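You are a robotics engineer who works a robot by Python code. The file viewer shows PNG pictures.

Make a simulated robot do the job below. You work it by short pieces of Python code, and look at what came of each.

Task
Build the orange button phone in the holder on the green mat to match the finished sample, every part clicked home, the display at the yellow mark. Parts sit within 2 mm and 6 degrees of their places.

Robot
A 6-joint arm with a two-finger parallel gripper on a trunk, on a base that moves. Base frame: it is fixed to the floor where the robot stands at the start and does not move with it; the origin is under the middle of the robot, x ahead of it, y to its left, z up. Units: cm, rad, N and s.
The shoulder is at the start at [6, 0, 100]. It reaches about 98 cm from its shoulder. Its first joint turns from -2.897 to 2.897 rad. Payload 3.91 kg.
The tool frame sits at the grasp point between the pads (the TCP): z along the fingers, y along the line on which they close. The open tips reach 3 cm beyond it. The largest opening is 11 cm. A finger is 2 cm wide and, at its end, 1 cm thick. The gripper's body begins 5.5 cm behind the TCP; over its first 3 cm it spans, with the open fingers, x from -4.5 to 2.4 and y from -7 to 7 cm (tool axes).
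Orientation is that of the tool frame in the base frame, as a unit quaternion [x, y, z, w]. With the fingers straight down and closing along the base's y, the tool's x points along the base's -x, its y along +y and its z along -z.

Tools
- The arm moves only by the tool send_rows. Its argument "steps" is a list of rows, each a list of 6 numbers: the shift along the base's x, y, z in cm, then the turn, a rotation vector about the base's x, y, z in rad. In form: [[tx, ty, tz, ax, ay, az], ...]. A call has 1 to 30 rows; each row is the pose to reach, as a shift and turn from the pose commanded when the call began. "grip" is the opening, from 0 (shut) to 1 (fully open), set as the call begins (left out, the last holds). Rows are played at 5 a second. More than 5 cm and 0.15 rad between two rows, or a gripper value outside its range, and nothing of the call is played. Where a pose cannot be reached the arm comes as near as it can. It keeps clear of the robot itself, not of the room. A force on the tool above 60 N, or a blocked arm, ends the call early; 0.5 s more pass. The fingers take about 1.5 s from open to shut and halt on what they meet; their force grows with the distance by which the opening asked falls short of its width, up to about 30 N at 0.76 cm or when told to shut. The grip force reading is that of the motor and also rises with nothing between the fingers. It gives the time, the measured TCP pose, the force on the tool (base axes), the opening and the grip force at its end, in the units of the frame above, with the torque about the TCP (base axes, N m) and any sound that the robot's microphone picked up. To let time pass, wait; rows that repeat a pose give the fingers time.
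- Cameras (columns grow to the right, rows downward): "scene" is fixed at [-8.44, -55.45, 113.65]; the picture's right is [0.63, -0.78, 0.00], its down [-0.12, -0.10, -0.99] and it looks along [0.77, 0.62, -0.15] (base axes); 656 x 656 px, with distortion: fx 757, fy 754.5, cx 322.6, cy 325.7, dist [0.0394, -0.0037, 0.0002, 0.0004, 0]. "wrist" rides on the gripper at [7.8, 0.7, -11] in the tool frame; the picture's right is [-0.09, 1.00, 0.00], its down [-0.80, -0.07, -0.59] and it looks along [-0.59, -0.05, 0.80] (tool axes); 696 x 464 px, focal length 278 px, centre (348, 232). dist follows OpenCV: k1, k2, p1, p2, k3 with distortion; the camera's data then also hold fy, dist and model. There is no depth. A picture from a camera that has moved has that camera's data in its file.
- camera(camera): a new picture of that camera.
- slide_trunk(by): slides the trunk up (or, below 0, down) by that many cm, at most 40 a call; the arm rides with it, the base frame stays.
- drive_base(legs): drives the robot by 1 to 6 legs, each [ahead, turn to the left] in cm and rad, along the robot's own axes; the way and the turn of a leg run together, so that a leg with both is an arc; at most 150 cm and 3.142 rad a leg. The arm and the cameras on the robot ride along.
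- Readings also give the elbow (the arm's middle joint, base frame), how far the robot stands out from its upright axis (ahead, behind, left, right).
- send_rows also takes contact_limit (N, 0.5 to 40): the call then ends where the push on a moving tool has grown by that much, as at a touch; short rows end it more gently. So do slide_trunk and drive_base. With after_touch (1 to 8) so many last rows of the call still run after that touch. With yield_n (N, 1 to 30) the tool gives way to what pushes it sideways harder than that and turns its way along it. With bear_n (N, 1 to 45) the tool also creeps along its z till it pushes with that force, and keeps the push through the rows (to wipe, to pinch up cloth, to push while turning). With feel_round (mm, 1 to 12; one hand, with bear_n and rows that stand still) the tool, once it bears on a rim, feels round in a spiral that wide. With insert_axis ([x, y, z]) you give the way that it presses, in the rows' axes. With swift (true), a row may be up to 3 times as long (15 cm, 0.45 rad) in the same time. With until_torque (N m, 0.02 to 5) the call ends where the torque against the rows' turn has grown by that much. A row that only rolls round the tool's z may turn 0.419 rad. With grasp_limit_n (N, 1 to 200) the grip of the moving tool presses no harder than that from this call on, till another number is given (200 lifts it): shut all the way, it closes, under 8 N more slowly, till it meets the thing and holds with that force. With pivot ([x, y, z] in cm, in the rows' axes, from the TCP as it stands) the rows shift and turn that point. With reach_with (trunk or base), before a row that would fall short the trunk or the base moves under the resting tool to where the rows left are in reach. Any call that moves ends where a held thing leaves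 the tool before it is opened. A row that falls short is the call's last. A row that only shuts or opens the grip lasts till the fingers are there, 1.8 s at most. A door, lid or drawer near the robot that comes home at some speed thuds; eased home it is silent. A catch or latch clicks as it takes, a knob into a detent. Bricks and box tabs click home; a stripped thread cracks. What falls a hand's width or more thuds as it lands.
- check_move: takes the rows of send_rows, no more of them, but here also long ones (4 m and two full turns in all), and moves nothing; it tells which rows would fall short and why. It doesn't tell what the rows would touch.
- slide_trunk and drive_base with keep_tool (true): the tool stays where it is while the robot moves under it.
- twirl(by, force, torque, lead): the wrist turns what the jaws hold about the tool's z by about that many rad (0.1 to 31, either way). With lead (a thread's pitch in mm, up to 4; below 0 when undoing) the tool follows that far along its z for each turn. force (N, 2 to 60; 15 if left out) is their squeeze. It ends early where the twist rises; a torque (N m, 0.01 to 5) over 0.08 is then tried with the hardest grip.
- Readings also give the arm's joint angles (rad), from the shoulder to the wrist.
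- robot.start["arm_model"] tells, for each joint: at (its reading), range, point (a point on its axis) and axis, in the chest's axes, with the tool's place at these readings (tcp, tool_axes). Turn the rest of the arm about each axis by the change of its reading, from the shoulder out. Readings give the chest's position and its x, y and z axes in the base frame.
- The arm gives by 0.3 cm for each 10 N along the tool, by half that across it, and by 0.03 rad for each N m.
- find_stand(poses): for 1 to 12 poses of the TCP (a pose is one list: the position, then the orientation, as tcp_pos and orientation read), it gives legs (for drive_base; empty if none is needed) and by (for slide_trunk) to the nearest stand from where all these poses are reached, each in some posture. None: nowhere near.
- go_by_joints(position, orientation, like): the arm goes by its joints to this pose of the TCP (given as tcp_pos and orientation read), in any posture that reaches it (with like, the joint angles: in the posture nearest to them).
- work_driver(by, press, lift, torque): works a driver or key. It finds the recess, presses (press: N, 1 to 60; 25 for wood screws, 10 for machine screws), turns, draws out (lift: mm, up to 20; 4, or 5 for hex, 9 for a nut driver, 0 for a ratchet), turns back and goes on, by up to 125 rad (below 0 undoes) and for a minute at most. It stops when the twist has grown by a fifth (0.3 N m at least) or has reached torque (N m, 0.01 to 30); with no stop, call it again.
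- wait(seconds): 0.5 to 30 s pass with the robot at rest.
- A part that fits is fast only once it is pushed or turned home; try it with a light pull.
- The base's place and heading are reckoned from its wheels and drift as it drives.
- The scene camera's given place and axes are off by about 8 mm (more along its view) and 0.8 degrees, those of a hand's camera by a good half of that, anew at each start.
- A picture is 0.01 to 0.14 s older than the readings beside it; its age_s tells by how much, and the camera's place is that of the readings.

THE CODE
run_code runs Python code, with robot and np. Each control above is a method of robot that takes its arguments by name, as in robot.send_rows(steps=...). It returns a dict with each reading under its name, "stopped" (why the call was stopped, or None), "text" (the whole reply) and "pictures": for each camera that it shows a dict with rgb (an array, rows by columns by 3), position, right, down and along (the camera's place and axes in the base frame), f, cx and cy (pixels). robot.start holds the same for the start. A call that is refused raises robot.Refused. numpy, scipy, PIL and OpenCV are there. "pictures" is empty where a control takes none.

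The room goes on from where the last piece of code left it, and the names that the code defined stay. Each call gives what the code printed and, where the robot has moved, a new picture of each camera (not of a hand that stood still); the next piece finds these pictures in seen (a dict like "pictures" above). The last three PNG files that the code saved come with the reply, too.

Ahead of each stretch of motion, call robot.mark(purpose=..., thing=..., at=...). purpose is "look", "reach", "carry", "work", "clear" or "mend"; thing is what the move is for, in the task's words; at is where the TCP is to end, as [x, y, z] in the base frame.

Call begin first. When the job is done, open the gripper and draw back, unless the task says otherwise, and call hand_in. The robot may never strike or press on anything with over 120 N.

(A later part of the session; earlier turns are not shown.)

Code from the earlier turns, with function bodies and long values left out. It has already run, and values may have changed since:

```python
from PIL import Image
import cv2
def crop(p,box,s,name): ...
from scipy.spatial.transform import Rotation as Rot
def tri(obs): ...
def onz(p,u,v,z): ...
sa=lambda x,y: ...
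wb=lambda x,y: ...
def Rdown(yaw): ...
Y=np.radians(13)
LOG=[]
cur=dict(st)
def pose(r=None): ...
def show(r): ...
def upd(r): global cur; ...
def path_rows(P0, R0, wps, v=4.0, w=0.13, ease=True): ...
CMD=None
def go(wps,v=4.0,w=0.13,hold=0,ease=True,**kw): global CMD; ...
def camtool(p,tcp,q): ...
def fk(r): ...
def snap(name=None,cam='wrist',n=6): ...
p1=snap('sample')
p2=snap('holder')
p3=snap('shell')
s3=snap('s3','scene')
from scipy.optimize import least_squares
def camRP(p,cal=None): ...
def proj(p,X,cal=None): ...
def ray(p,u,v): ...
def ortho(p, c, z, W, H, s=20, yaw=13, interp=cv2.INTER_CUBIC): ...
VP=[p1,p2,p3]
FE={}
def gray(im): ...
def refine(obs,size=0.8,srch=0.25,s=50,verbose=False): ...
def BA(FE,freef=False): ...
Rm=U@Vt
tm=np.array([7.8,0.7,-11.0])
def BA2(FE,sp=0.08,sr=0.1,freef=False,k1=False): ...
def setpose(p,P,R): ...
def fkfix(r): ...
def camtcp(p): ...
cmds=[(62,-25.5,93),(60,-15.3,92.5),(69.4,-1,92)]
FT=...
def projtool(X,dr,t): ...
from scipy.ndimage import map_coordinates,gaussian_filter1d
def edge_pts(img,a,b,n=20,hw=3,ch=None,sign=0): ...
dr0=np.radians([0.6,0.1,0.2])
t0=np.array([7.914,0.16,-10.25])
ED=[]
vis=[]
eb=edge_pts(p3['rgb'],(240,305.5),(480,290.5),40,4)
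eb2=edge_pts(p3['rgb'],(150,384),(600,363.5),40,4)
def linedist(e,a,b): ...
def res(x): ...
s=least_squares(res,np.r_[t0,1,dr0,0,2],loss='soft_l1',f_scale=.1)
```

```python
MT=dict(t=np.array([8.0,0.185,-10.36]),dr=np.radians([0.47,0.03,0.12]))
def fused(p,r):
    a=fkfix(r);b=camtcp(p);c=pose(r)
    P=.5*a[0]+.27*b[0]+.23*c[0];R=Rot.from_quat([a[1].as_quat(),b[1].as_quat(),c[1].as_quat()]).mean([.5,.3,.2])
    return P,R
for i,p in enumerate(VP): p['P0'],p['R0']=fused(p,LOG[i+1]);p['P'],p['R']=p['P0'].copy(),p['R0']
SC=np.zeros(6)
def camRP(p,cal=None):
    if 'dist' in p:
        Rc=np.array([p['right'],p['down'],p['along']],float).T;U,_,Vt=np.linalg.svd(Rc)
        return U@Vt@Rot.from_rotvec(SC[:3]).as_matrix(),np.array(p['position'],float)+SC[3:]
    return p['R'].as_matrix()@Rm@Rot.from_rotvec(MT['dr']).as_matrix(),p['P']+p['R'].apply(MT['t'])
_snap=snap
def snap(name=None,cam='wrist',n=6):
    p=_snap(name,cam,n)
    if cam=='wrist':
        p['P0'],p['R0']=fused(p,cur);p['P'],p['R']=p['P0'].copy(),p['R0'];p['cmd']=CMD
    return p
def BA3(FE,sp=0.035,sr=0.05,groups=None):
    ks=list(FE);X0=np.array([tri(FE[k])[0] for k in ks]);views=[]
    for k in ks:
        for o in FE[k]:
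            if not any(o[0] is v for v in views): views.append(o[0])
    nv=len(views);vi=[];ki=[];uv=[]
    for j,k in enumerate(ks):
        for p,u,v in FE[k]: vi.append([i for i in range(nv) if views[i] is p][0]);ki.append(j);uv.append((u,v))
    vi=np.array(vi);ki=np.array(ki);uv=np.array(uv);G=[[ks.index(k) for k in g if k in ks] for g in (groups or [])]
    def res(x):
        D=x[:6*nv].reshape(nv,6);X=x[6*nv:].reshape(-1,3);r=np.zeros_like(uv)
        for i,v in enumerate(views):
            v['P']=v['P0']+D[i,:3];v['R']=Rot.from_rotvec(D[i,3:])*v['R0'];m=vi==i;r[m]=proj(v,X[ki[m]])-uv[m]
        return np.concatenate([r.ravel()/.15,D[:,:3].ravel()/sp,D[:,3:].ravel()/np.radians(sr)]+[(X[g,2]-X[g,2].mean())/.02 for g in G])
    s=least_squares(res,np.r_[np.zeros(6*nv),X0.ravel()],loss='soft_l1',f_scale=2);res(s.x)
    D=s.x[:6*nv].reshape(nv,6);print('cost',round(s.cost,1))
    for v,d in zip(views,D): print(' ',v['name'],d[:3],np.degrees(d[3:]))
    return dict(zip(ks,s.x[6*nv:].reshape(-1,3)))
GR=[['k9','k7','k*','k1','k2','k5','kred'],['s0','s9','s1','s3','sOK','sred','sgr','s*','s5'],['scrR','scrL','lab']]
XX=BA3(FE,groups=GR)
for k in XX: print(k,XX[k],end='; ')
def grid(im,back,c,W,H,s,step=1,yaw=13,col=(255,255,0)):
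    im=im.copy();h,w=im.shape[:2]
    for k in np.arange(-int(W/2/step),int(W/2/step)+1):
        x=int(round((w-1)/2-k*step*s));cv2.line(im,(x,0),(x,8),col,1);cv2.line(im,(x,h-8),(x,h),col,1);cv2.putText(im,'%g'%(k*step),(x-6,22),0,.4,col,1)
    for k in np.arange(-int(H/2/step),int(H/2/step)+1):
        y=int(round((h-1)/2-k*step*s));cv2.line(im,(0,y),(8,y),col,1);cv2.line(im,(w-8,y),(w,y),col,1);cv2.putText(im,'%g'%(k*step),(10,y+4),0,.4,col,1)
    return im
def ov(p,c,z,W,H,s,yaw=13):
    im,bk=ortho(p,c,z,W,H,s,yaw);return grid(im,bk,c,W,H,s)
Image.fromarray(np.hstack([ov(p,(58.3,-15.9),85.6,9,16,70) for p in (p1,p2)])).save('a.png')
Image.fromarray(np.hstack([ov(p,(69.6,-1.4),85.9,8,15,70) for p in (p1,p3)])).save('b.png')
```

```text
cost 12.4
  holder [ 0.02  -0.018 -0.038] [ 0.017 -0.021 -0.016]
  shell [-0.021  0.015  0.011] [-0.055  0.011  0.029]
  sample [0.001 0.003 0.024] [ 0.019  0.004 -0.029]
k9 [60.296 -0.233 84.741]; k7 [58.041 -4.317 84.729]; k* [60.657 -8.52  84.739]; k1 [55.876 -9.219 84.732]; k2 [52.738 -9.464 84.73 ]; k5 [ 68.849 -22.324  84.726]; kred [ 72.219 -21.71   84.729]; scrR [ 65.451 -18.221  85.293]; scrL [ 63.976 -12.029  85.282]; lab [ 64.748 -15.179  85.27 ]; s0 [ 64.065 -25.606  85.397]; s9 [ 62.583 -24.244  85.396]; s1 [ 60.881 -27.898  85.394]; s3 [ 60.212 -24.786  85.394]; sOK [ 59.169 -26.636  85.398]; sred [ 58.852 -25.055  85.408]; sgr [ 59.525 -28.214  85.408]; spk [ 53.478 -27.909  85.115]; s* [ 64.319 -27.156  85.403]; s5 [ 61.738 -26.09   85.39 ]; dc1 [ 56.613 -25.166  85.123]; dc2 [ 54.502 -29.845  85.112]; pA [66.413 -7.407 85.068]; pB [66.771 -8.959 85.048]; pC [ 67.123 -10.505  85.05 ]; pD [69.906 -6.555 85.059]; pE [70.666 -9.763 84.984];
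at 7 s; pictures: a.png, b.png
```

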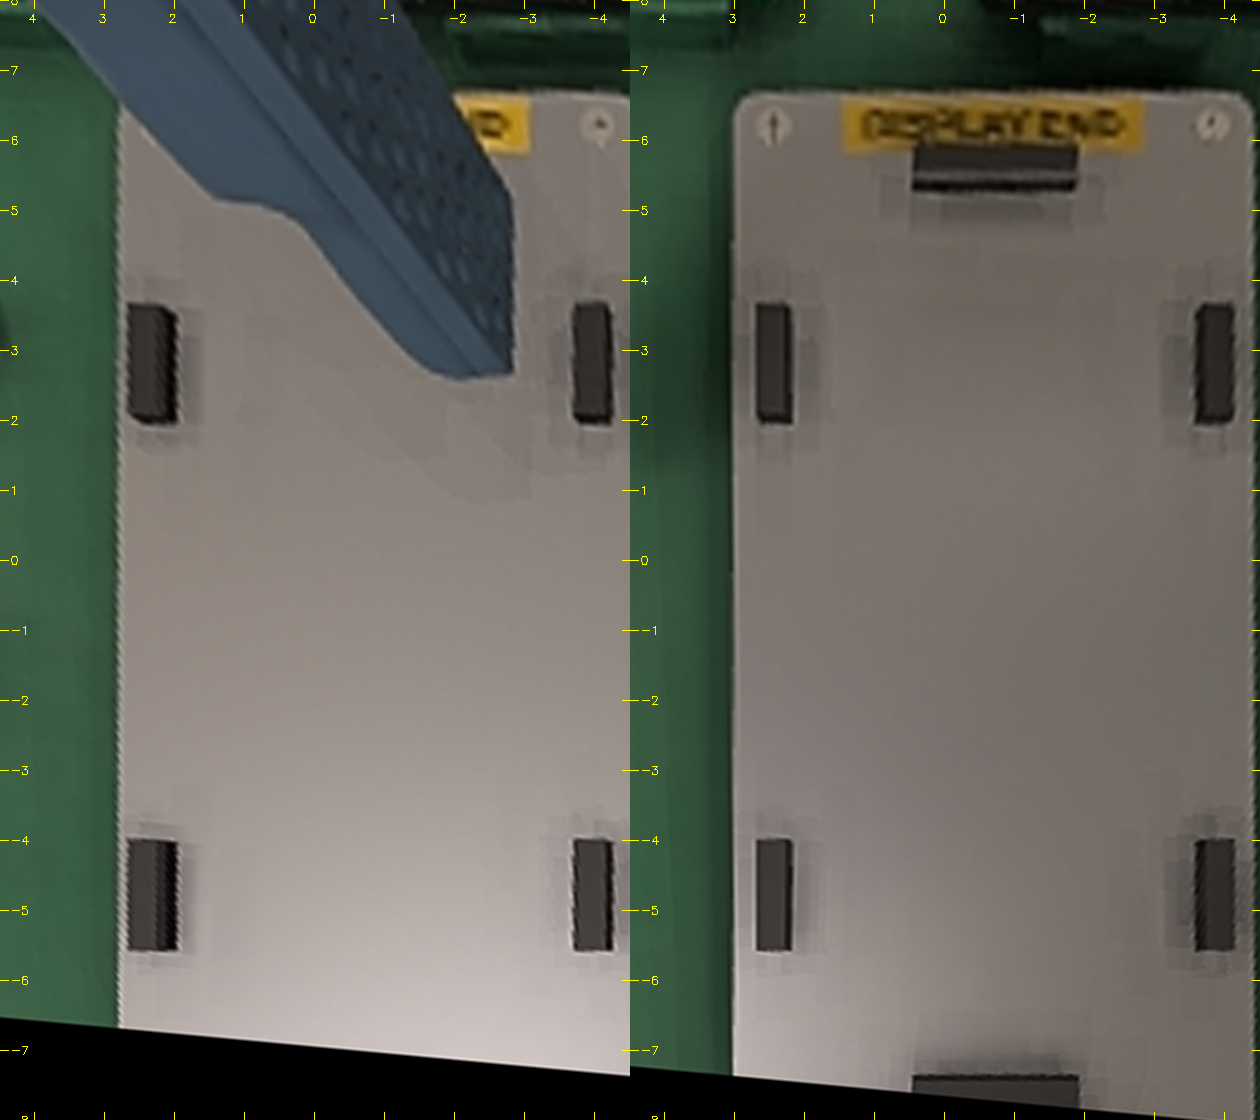

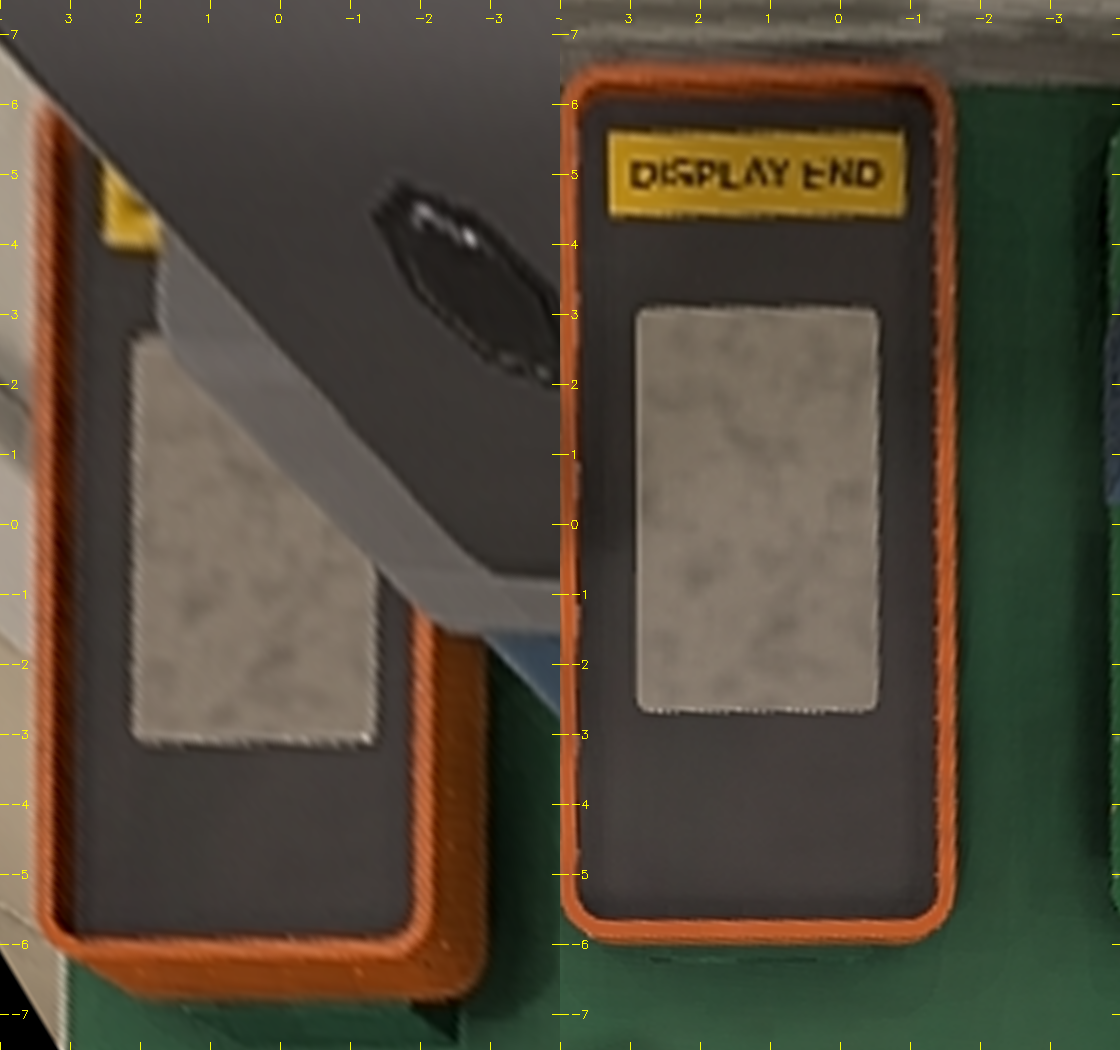

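```python
def axes(yaw):
    t=np.radians(yaw);return np.array([np.cos(t),np.sin(t),0]),np.array([-np.sin(t),np.cos(t),0])
def seg_edge(p,c,yaw,z,side,off,lo,hi,ch=None,hw=.2,sig=.03):
    # edge offset along the outward normal of a side ('F','N','L','R'), over the stretch lo..hi; ch: colour weights of (outside - inside)
    ea,eb=axes(yaw);n,t={'F':(ea,eb),'N':(-ea,eb),'L':(eb,ea),'R':(-eb,ea)}[side]
    ds=np.arange(-hw,hw+1e-6,.005)+off;ts=np.linspace(lo,hi,max(5,int(abs(hi-lo)/.03)))
    X=np.array([c[0],c[1],z])+ds[:,None,None]*n+ts[None,:,None]*t;uv=proj(p,X).astype(np.float32)
    pr=np.stack([map_coordinates(p['rgb'][...,j].astype(float),[uv[...,1],uv[...,0]],order=1,mode='nearest') for j in range(3)],-1).mean(1)
    g=gaussian_filter1d(pr,sig/.005,axis=0,order=1,mode='nearest');g=np.linalg.norm(g,axis=1) if ch is None else g@np.array(ch,float)
    return ds[g.argmax()]
OR=np.array([1,-.6,-.4]);BR=np.ones(3)/3
def rep(p,c,yaw,z,spec):
    out=[]
    for side,off,segs,ch,hw in spec:
        v=[seg_edge(p,c,yaw,z,side,off,lo,hi,ch,hw) for lo,hi in segs];out.append(v);print(side,off,np.round(v,3))
    return out
ea,eb=axes(13)
cs=np.array([69.6,-1.4,0])+.5*ea+1.17*eb;print(cs)
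LS=[(-5.3,-2.7),(-2.7,0),(0,2.7),(2.7,5.3)]
for z in (85.54,):
    rep(p3,cs,13,z,[('L',2.9,LS,-OR,.25),('R',2.9,LS,-OR,.25),('L',2.7,LS,OR,.25),('R',2.7,LS,OR,.25),('F',6.35,[(-2,0),(0,2)],-OR,.3),('N',6.15,[(-2,0),(0,2)],OR,.3),('N',6.45,[(-2,0),(0,2)],-OR,.3)])
    print('view1');rep(p1,cs,13,z,[('L',2.9,LS[:2],-OR,.25),('R',2.7,LS[:1],OR,.25),('N',6.15,[(-2,0),(0,2)],OR,.3),('R',3.6,LS[:1],-OR,.35)])
print('battery')
rep(p3,cs,13,85.3,[('L',1.8,[(-2.5,0),(0,2.5)],-BR,.25),('R',1.8,[(-2.5,0),(0,2.5)],-BR,.25),('F',3,[(-1.5,1.5)],-BR,.3),('N',3,[(-1.5,1.5)],-BR,.3)])
rep(p1,cs,13,85.3,[('L',1.8,[(-2.5,0)],-BR,.25),('R',1.8,[(-2.7,-1.5)],-BR,.25),('N',3,[(-1.5,1.5)],-BR,.3)])
print('holder');HC=np.array([57.514,-16.83,0]);HY=13.0
ST=[(-4.4,-3.2),(3.2,4.4)]
for p in (p1,p2):
    print(p['name']);rep(p,HC,HY,85.6,[('L',3.4,ST,BR,.2),('R',3.4,ST,BR,.3),('L',2.94,ST,-BR,.3),('R',2.94,ST,-BR,.2),('F',4.62,[(3.05,3.3),(-3.3,-3.05)],BR,.2),('N',4.62,[(3.05,3.3),(-3.3,-3.05)],BR,.2),('N',3.02,[(3.05,3.3),(-3.3,-3.05)],-BR,.2)])
rep(p2,HC,HY,85.6,[('N',6.4,[(-1,0),(0,1)],-BR,.2),('F',6.86,[(-1,0),(0,1)],BR,.2),('F',6.3,[(-1,0),(0,1)],-BR,.2)])
rep(p3,HC,HY,85.6,[('F',6.86,[(-1,0),(0,1)],BR,.2),('F',6.4,[(-1,0),(0,1)],-BR,.2),('L',1.2,[(6.5,6.8)],BR,.2),('R',1.2,[(6.5,6.8)],BR,.3)])
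```

```text
[69.824 -0.148  0.   ]
L 2.9 [2.92  2.925 2.925 2.935]
R 2.9 [2.885 2.88  2.88  2.875]
L 2.7 [2.655 2.65  2.645 2.65 ]
R 2.7 [2.61  2.605 2.6   2.595]
F 6.35 [6.405 6.41 ]
N 6.15 [6.085 6.09 ]
N 6.45 [6.43  6.435]
view1
L 2.9 [2.85 2.85]
R 2.7 [2.68]
N 6.15 [6.105 6.11 ]
R 3.6 [3.745]
battery
L 1.8 [1.81  1.815]
R 1.8 [1.77 1.77]
F 3 [3.02]
N 3 [2.965]
L 1.8 [1.745]
R 1.8 [1.86]
N 3 [2.995]
holder
sample
L 3.4 [3.41 3.41]
R 3.4 [3.53  3.525]
L 2.94 [2.705 2.71 ]
R 2.94 [2.96 2.96]
F 4.62 [4.635 4.65 ]
N 4.62 [4.615 4.615]
N 3.02 [3.01 3.01]
holder
L 3.4 [3.43  3.435]
R 3.4 [3.415 3.405]
L 2.94 [2.905 2.9  ]
R 2.94 [2.84  2.845]
F 4.62 [4.635 4.635]
N 4.62 [4.62 4.61]
N 3.02 [3.005 3.005]
N 6.4 [6.375 6.375]
F 6.86 [6.92  6.925]
F 6.3 [6.23 6.23]
F 6.86 [6.98  6.985]
F 6.4 [6.545 6.55 ]
L 1.2 [1.115]
R 1.2 [1.165]
at 7 s; pictures: none, as the robot has not moved
```

```python
BIAS=[np.array([-0.19,0.10,-0.11]),np.radians([-0.33,0.1,-0.05])]
def now():
    a=fkfix(cur);c=pose(cur);return .7*a[0]+.3*c[0],Rot.from_quat([a[1].as_quat(),c[1].as_quat()]).mean([.7,.3])
def rv(R): return np.degrees((R*Rot.from_quat([0,1,0,0]).inv()).as_rotvec())
def toR(r): return Rdown(np.radians(r)) if np.isscalar(r) else r
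def mv(wps,v=4.0,w=0.13,hold=0,ease=True,learn=True,**kw):
    global CMD
    if CMD is None:
        P,R=now();CMD=(P-BIAS[0],Rot.from_rotvec(-BIAS[1])*R)
    P0,R0=CMD
    cw=[(np.array(p,float)-BIAS[0],Rot.from_rotvec(-BIAS[1])*toR(r)) for p,r in wps]
    rows=path_rows(P0,R0,cw,v,w,ease);rows+=[rows[-1]]*hold
    r=upd(robot.send_rows(steps=rows,**kw))
    CMD=cw[-1] if not r['stopped'] and 'bear_n' not in kw else None
    P,R=now();print('   at',P,rv(R),'err',P-np.array(wps[-1][0]),np.degrees((R*toR(wps[-1][1]).inv()).as_rotvec()))
    if CMD is not None and learn and np.linalg.norm(r['wrist_force'])<2.5:
        BIAS[0]=.5*BIAS[0]+.5*(P-CMD[0]);BIAS[1]=.5*BIAS[1]+.5*(R*CMD[1].inv()).as_rotvec()
    return r
def grip(g,n=1,**kw):
    r=upd(robot.send_rows(steps=[[0]*6]*n,grip=g,**kw));return r
robot.mark(purpose='reach',thing='orange back shell',at=[69.85,-0.12,87.92])
r=mv([((69.85,-0.12,90),13.05),((69.85,-0.12,87.92),13.05)],v=1.5,contact_limit=6)
p4=snap('shell_low')
crop(p4,(200,60,520,320),4,'a.png')
```

```text
t 9.0 tcp [69.86, -0.05, 88.08] rot [ 0.46 -0.11 13.1 ] F [0.1, 0.5, 0.6] M [-0.01, 0.0, 0.04] open 7.0 gf 0.0 stop None []
   at [69.883 -0.101 88.095] [ 0.426 -0.126 13.041] err [0.033 0.019 0.175] [ 0.436 -0.077 -0.009]
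at 9 s; pictures: scene, wrist, a.png
```

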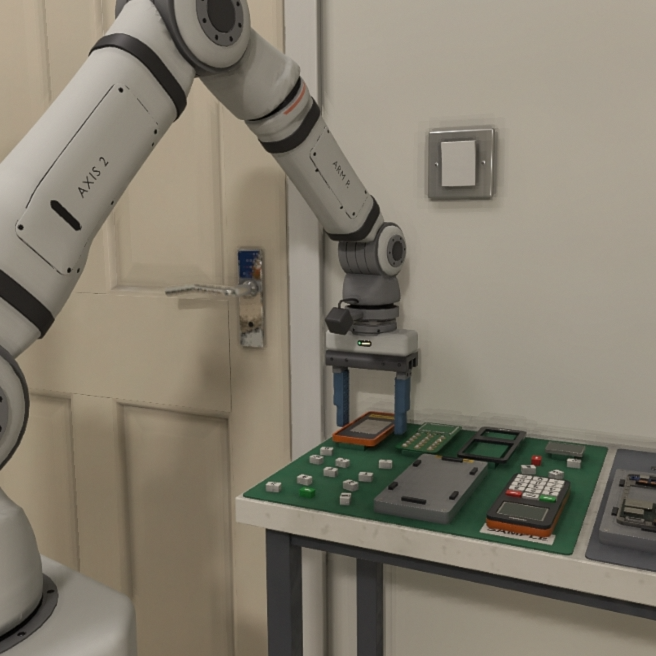

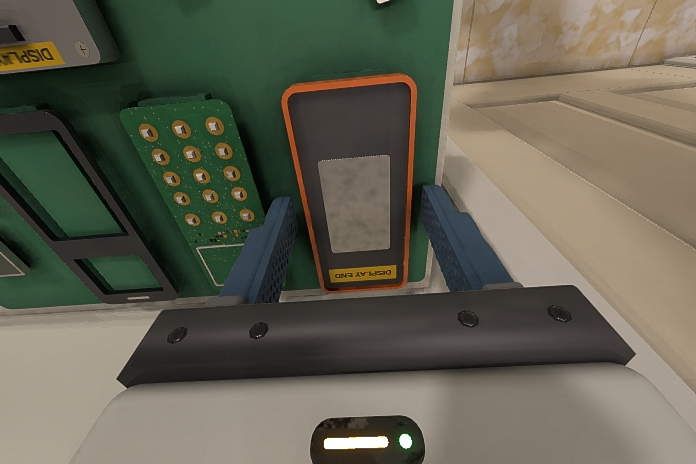

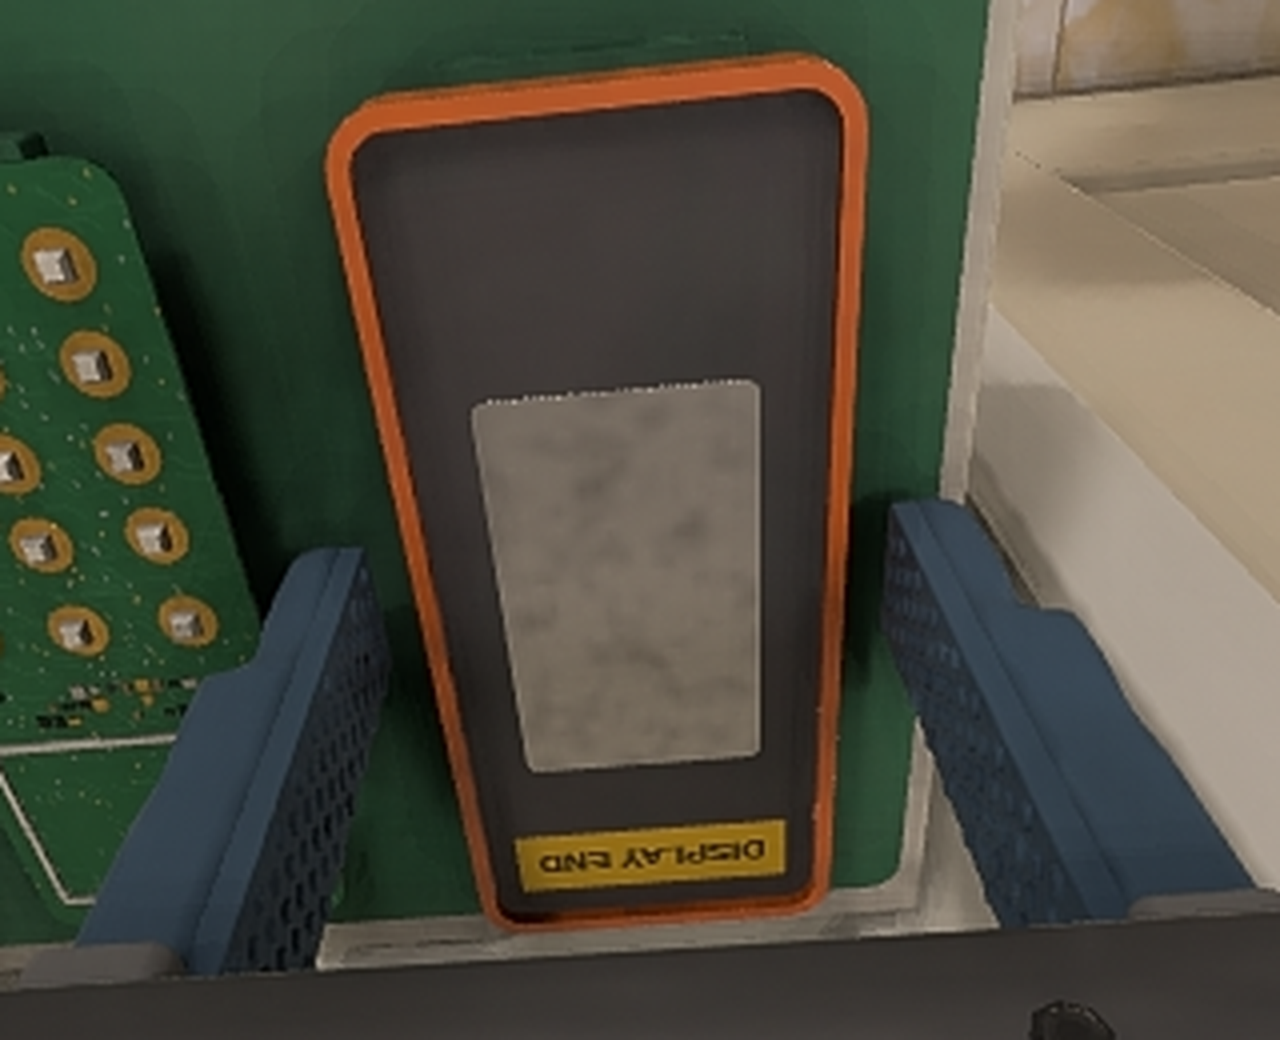

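```python
s4=snap('s4','scene');crop(s4,(325,385,425,460),12,'a.png')
cs2=np.array([69.847,-.117,0])
rep(p4,cs2,13.05,85.5,[('L',2.9,LS,-OR,.25),('R',2.9,LS,-OR,.25),('F',6.35,[(-2,0),(0,2)],-OR,.3),('N',6.15,[(-2,0),(0,2)],OR,.3),('N',6.45,[(-2,0),(0,2)],-OR,.3)])
rep(p4,cs2,13.05,85.25,[('L',1.8,[(-2.5,0),(0,2.5)],-BR,.25),('R',1.8,[(-2.5,0),(0,2.5)],-BR,.25),('F',3,[(-1.5,1.5)],-BR,.3),('N',3,[(-1.5,1.5)],-BR,.3)])
rep(p3,cs2,13.05,85.25,[('L',1.8,[(-2.5,0),(0,2.5)],-BR,.25),('R',1.8,[(-2.5,0),(0,2.5)],-BR,.25),('F',3,[(-1.5,1.5)],-BR,.3),('N',3,[(-1.5,1.5)],-BR,.3)])
print(p4['P'],rv(p4['R']))
```

```text
L 2.9 [2.92 2.92 2.92 2.92]
R 2.9 [2.9   2.9   2.905 2.905]
F 6.35 [6.51  6.515]
N 6.15 [6.04  6.035]
N 6.45 [6.375 6.375]
L 1.8 [1.805 1.805]
R 1.8 [1.79  1.795]
F 3 [3.12]
N 3 [2.9]
L 1.8 [1.79  1.795]
R 1.8 [1.8 1.8]
F 3 [3.025]
N 3 [2.975]
[69.883 -0.131 88.085] [ 0.445 -0.132 13.023]
at 9 s; pictures: a.png
```

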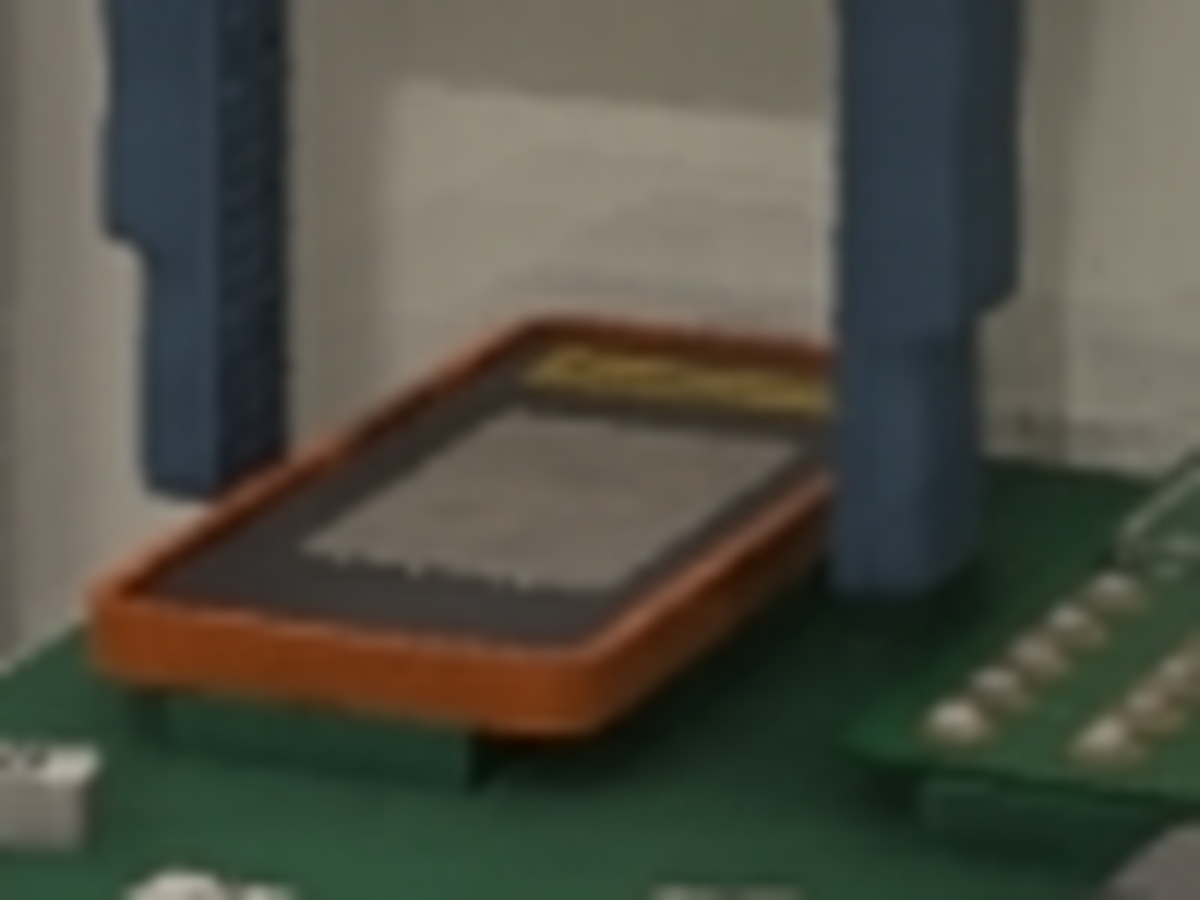

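```python
robot.mark(purpose='reach',thing='orange back shell',at=[69.87,-0.12,87.92])
d=np.array([0,0,-.16]);rr=np.radians([-.3,0.1,0])
r=upd(robot.send_rows(steps=[list(d)+list(rr)]*5,grip=0.4,grasp_limit_n=15));CMD=(CMD[0]+d,Rot.from_rotvec(rr)*CMD[1])
print(now()[0],rv(now()[1]))
p5=snap('shell_grip')
crop(p5,(200,60,520,320),4,'a.png')
```

```text
t 10.0 tcp [69.82, -0.13, 87.84] rot [ 0.    0.11 13.21] F [0.0, -0.1, 0.9] M [-0.03, 0.0, -0.03] open 5.75 gf 14.7 stop None []
[69.874 -0.146 87.905] [-0.09   0.028 13.066]
at 10 s; pictures: scene, wrist, a.png
```

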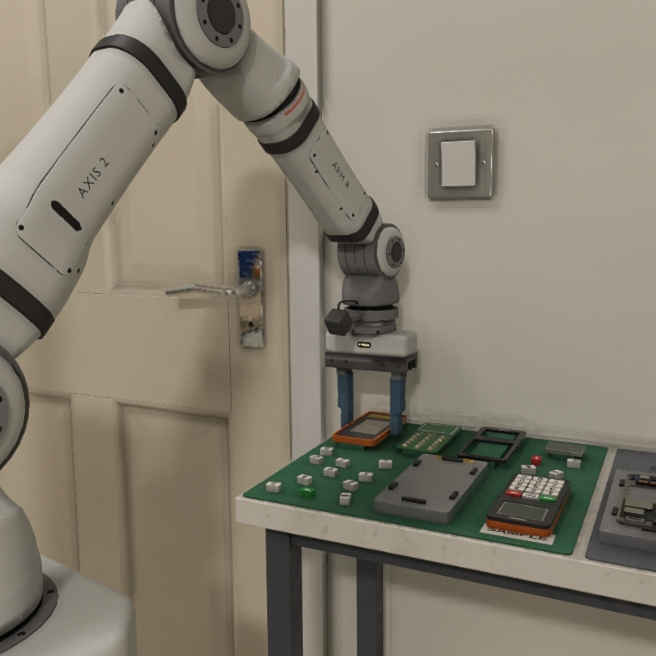

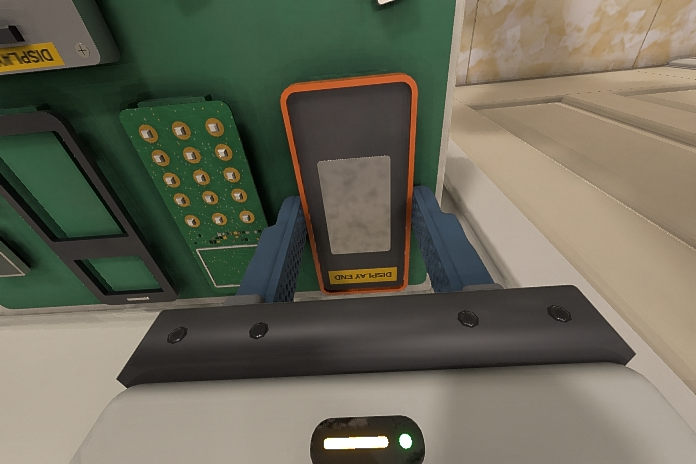

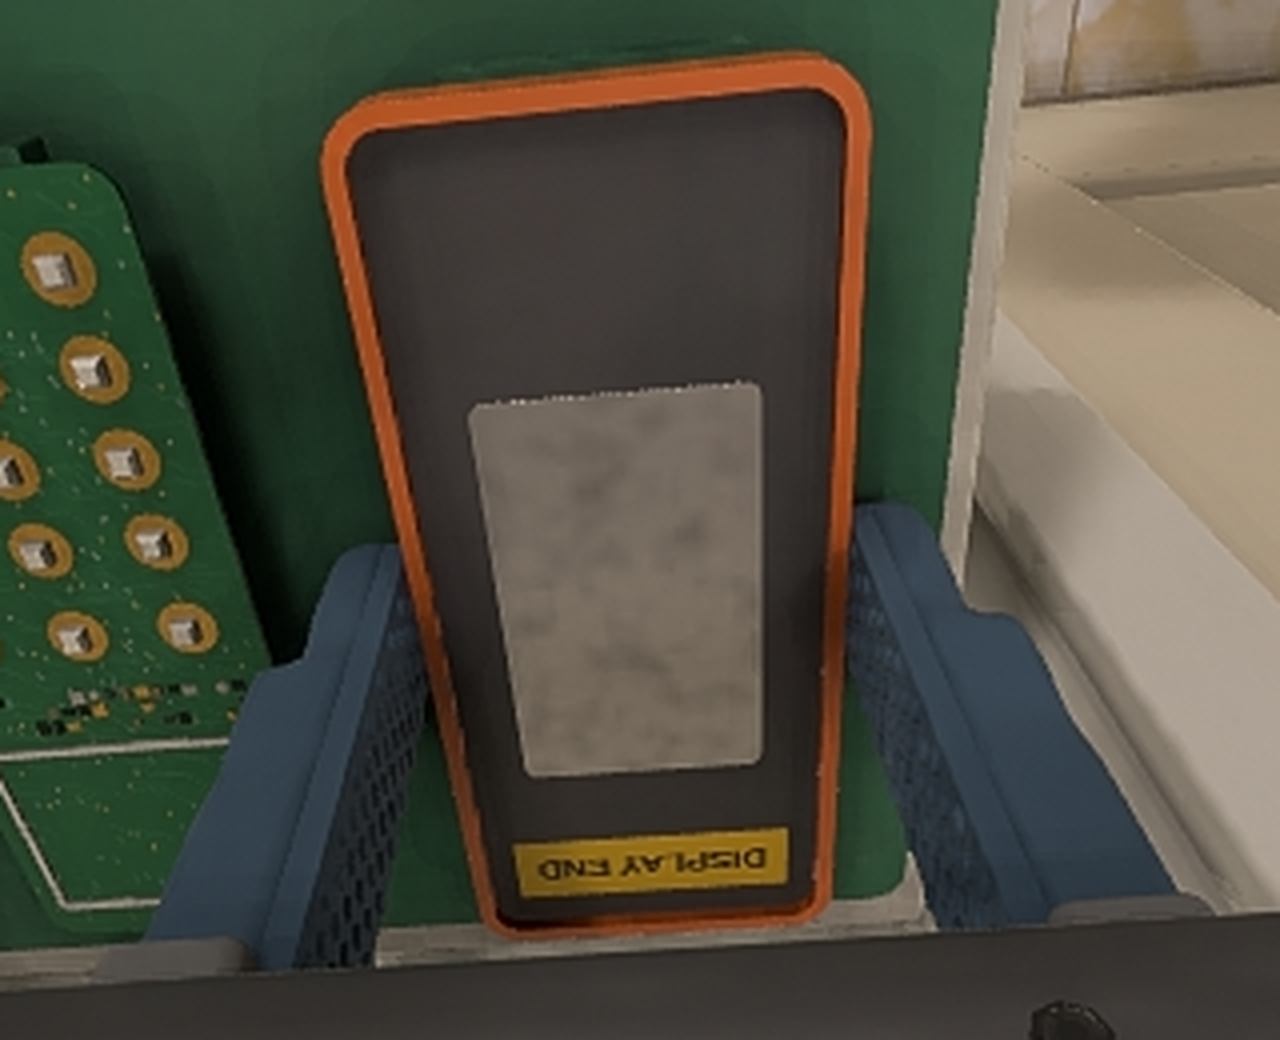

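```python
print(p5['P'],rv(p5['R']))
rep(p5,cs2,13.05,85.5,[('L',2.9,[(-5.3,-2.7),(2.7,5.3)],-OR,.25),('R',2.9,[(-5.3,-2.7),(2.7,5.3)],-OR,.25),('F',6.35,[(-2,0),(0,2)],-OR,.3),('N',6.15,[(-2,0),(0,2)],OR,.3),('N',6.45,[(-2,0),(0,2)],-OR,.3)])
BIAS=[np.array([-0.17,0.09,-0.03]),np.radians([-0.1,0.03,-0.03])]
robot.mark(purpose='carry',thing='orange back shell',at=[57.5,-16.83,88.45])
r=mv([((69.6,-0.4,90.8),13),((58.2,-15.9,90.8),13),((57.5,-16.83,89.2),13)],v=2.5)
p6=snap('shell_hover')
crop(p6,(200,20,520,320),4,'a.png')
```

```text
[69.885 -0.157 87.877] [-0.086  0.05  13.056]
L 2.9 [2.855 2.855]
R 2.9 [2.955 2.95 ]
F 6.35 [6.435 6.45 ]
N 6.15 [6.1 6.1]
N 6.45 [6.43 6.43]
t 12.9 tcp [57.6, -16.77, 89.31] rot [-0.11  0.11 13.21] F [-0.3, 0.4, 0.0] M [0.01, -0.02, 0.02] open 5.73 gf 14.0 stop None []
   at [ 57.578 -16.835  89.247] [-0.141  0.116 13.056] err [ 0.078 -0.005  0.047] [-0.153  0.099  0.056]
at 13 s; pictures: scene, wrist, a.png
```

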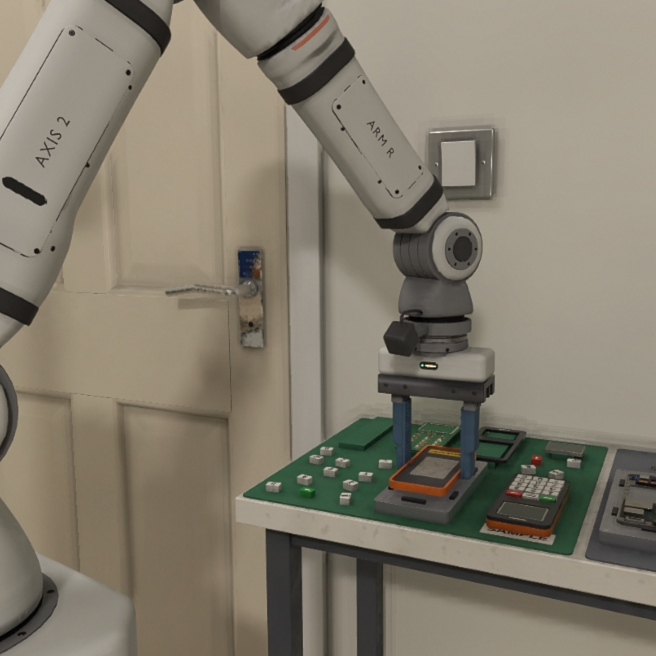

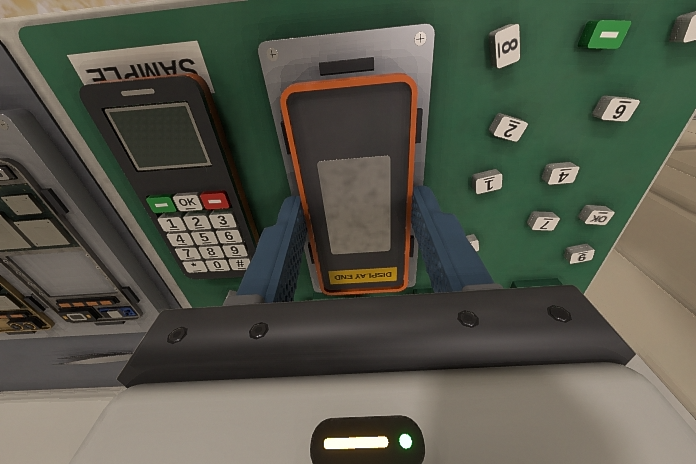

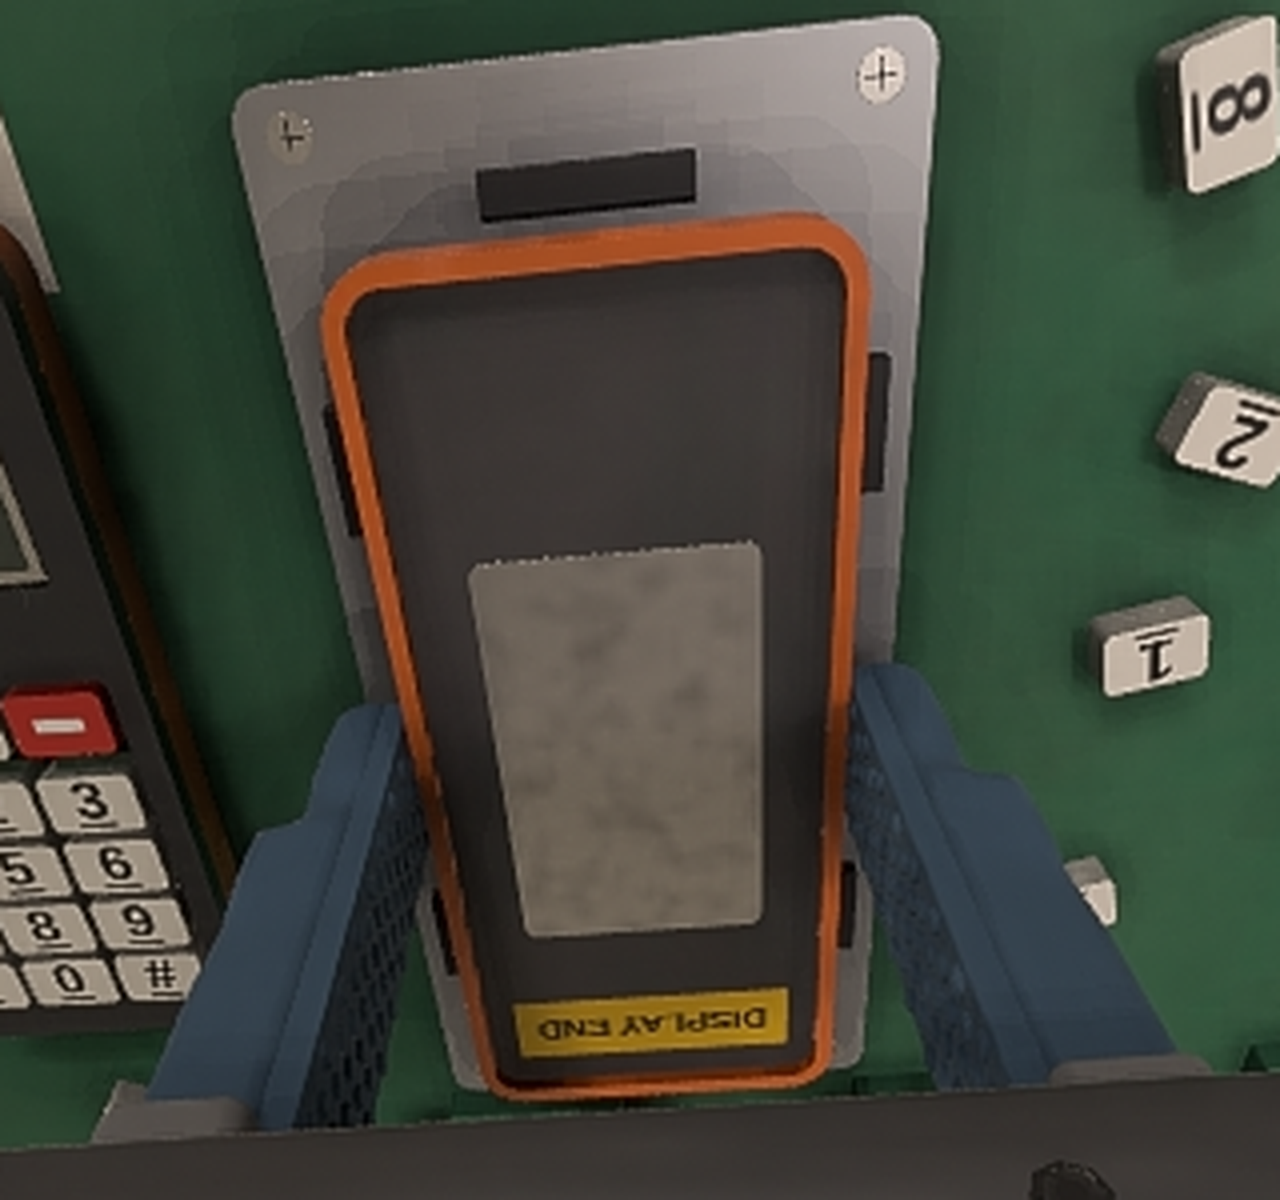

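```python
def match(p,k,size=.7,srch=.25,s=50,thr=.85):
    X=XX[k];uv=proj(p,X)
    if not(12<uv[0]<684 and 12<uv[1]<300): return None
    R,P=camRP(p)
    if (X-P)@R[:,2]<3: return None
    cand=[o for o in FE[k] if o[0] is not p]
    o=min(cand,key=lambda o:(X-camRP(o[0])[1])@camRP(o[0])[0][:,2])
    T,_=ortho(o[0],onz(*o,X[2]),X[2],size,size,s);T=cv2.GaussianBlur(gray(T),(0,0),2)
    I,bk=ortho(p,X,X[2],size+2*srch+.6,size+2*srch+.6,s);I=cv2.GaussianBlur(gray(I),(0,0),2);m=int(.3*s)
    C=cv2.matchTemplate(I[m:-m,m:-m],T,cv2.TM_CCOEFF_NORMED);y,x=np.unravel_index(C.argmax(),C.shape)
    if C.max()<thr or not(0<x<C.shape[1]-1 and 0<y<C.shape[0]-1): return None
    dx=.5*(C[y,x-1]-C[y,x+1])/(C[y,x-1]-2*C[y,x]+C[y,x+1]);dy=.5*(C[y-1,x]-C[y+1,x])/(C[y-1,x]-2*C[y,x]+C[y+1,x])
    return proj(p,bk(m+x+dx+(T.shape[1]-1)/2,m+y+dy+(T.shape[0]-1)/2))
GONE=set()
def localize(p,add=False,sp=.04,sr=.06):
    ob={k:match(p,k) for k in XX if k not in GONE};ob={k:v for k,v in ob.items() if v is not None}
    if len(ob)<2: print('loc: too few',list(ob));return
    X=np.array([XX[k] for k in ob]);uv=np.array(list(ob.values()))
    def res(x):
        p['P']=p['P0']+x[:3];p['R']=Rot.from_rotvec(x[3:])*p['R0']
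        return np.r_[(proj(p,X)-uv).ravel()/.2,x[:3]/sp,x[3:]/np.radians(sr)]
    s=least_squares(res,np.zeros(6),loss='soft_l1',f_scale=1.5);r=res(s.x)
    print('loc n',len(ob),'d',s.x[:3],np.degrees(s.x[3:]),'rms px',round(.2*np.sqrt(np.mean(r[:-6]**2)),2),'->',p['P'],rv(p['R']))
    if add:
        for k,v in ob.items(): FE[k].append([p,*v])
for q in (p4,p5,p6): localize(q,True)
XX=BA3(FE,groups=GR)
print({k:XX[k][2].round(2) for k in ['k1','s0','scrL','spk','pA']})
for q in (p2,p6):
    print(q['name']);rep(q,HC,HY,85.6,[('L',3.4,ST,BR,.15),('R',3.4,ST,BR,.15),('N',6.38,[(-1,0),(0,1)],-BR,.15),('N',6.86,[(-1,0),(0,1)],BR,.15),('N',4.62,[(3.25,3.35)],BR,.2)])
zr=85.5+p6['P'][2]-p5['P'][2];print(zr)
rep(p6,HC,HY,zr,[('L',2.9,[(-5.3,-2.7),(2.7,5.3)],-OR,.25),('R',2.9,[(-5.3,-2.7),(2.7,5.3)],-OR,.25),('F',6.4,[(-2,0),(0,2)],-OR,.3),('F',6.1,[(-2,0),(0,2)],OR,.3),('N',6.1,[(-2,0),(0,2)],OR,.3),('N',6.4,[(-2,0),(0,2)],-OR,.3)])
rep(p6,HC,HY,zr-.25,[('L',1.8,[(-2.5,0),(0,2.5)],-BR,.25),('R',1.8,[(-2.5,0),(0,2.5)],-BR,.25),('F',3,[(-1.5,1.5)],-BR,.3),('N',3,[(-1.5,1.5)],-BR,.3)]);
```

```text
loc n 5 d [-0.073 -0.008 -0.007] [0.005 0.009 0.008] rms px 0.13 -> [69.81  -0.138 88.079] [ 0.451 -0.123 13.032]
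loc n 6 d [-0.092  0.008  0.007] [-0.01   0.027  0.048] rms px 0.19 -> [69.793 -0.149 87.884] [-0.093  0.078 13.104]
loc n 15 d [ 0.002  0.011 -0.017] [-0.015 -0.019  0.031] rms px 0.06 -> [ 57.596 -16.816  89.233] [-0.159  0.058 13.08 ]
cost 21.6
  holder [ 0.035 -0.022 -0.029] [ 0.021 -0.023 -0.036]
  shell [0.011 0.023 0.021] [-0.05  -0.003  0.007]
  shell_hover [ 0.015  0.006 -0.011] [-0.011 -0.016  0.011]
  sample [ 0.015 -0.013  0.033] [ 0.024  0.003 -0.049]
  shell_grip [-0.055  0.013  0.005] [-0.006  0.018  0.017]
  shell_low [-0.032 -0.007 -0.017] [ 0.003  0.001 -0.004]
{'k1': np.float64(84.72), 's0': np.float64(85.38), 'scrL': np.float64(85.27), 'spk': np.float64(85.1), 'pA': np.float64(85.06)}
holder
L 3.4 [3.425 3.43 ]
R 3.4 [3.42  3.415]
N 6.38 [6.365 6.36 ]
N 6.86 [6.815 7.01 ]
N 4.62 [4.6]
shell_hover
L 3.4 [3.42 3.42]
R 3.4 [3.42  3.415]
N 6.38 [6.39  6.395]
N 6.86 [6.895 6.9  ]
N 4.62 [4.665]
86.85586053512402
L 2.9 [2.88  2.885]
R 2.9 [2.925 2.91 ]
F 6.4 [6.54  6.535]
F 6.1 [6.005 6.025]
N 6.1 [6.03 6.03]
N 6.4 [6.365 6.36 ]
L 1.8 [1.78 1.79]
R 1.8 [1.82 1.82]
F 3 [3.115]
N 3 [2.895]
at 13 s; pictures: none, as the robot has not moved
```

```python
def rel(steps,v=1.0,hold=0,**kw):
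    # steps: list of (shift xyz, rotvec deg) cumulative from the commanded pose
    global CMD
    if CMD is None:
        P,R=now();CMD=(P-BIAS[0],Rot.from_rotvec(-BIAS[1])*R)
    P0,R0=CMD;cw=[(P0+np.array(s[0],float),Rot.from_rotvec(np.radians(s[1]) if len(s)>1 else [0,0,0])*R0) for s in steps]
    rows=path_rows(P0,R0,cw,v,.13,kw.pop('ease',True));rows+=[rows[-1]]*hold
    r=upd(robot.send_rows(steps=rows,**kw));CMD=cw[-1] if not r['stopped'] and 'bear_n' not in kw else None
    P,R=now();print('   at',P,rv(R));return r
Z=np.array([0,0,1.])
d=-.07*ea+.018*eb
r=rel([(d-.25*Z,),(d-1.0*Z,)],v=.2,contact_limit=4);print(r['text'])
p7=snap('shell_down');localize(p7)
crop(p7,(200,20,520,320),4,'a.png')
```

```text
t 14.6 tcp [57.52, -16.67, 88.61] rot [ 0.    0.11 13.1 ] F [-0.5, 0.1, -0.4] M [0.0, 0.0, -0.02] open 5.73 gf 14.2 stop stopped in row 6: the force on the tool changed by as much as was asked; the commanded pose now lies on the row's line, as far along as the tool got []
   at [ 57.544 -16.781  88.585] [-0.058  0.091 13.043]
time_s: 14.6
tcp_pos: [57.52, -16.67, 88.61]
orientation: [-0.114, 0.993, 0.0, -0.001]
wrist_force: [-0.5, 0.1, -0.4]
moment: [0.0, 0.0, -0.02]
opening: 5.73
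gripper_force: 14.2
joint angles: [0.367, 0.421, 0.0, 2.021, -0.003, 0.7, -0.592]
elbow: [32.77, -7.13, 135.0]
joints allow a turn about the tool's z of: [3.491, -2.269]
trunk travel left (down, up): [-42.5, 18.5]
robot x, y, heading: [8.27, -0.03, -0.001]
stands out: [55.1, 26.0, 26.3, 26.3]
chest position: [8.16, -0.1, 99.97]
chest axes: [[1.0, 0.0001, -0.0001], [-0.0001, 1.0, 0.0], [0.0001, 0.0, 1.0]]
stopped in row 6: the force on the tool changed by as much as was asked; the commanded pose now lies on the row's line, as far along as the tool got
loc n 15 d [ 0.005 -0.079  0.013] [-0.032 -0.007 -0.022] rms px 0.06 -> [ 57.532 -16.858  88.578] [-0.118  0.085 13.043]
at 15 s; pictures: scene, wrist, a.png
```

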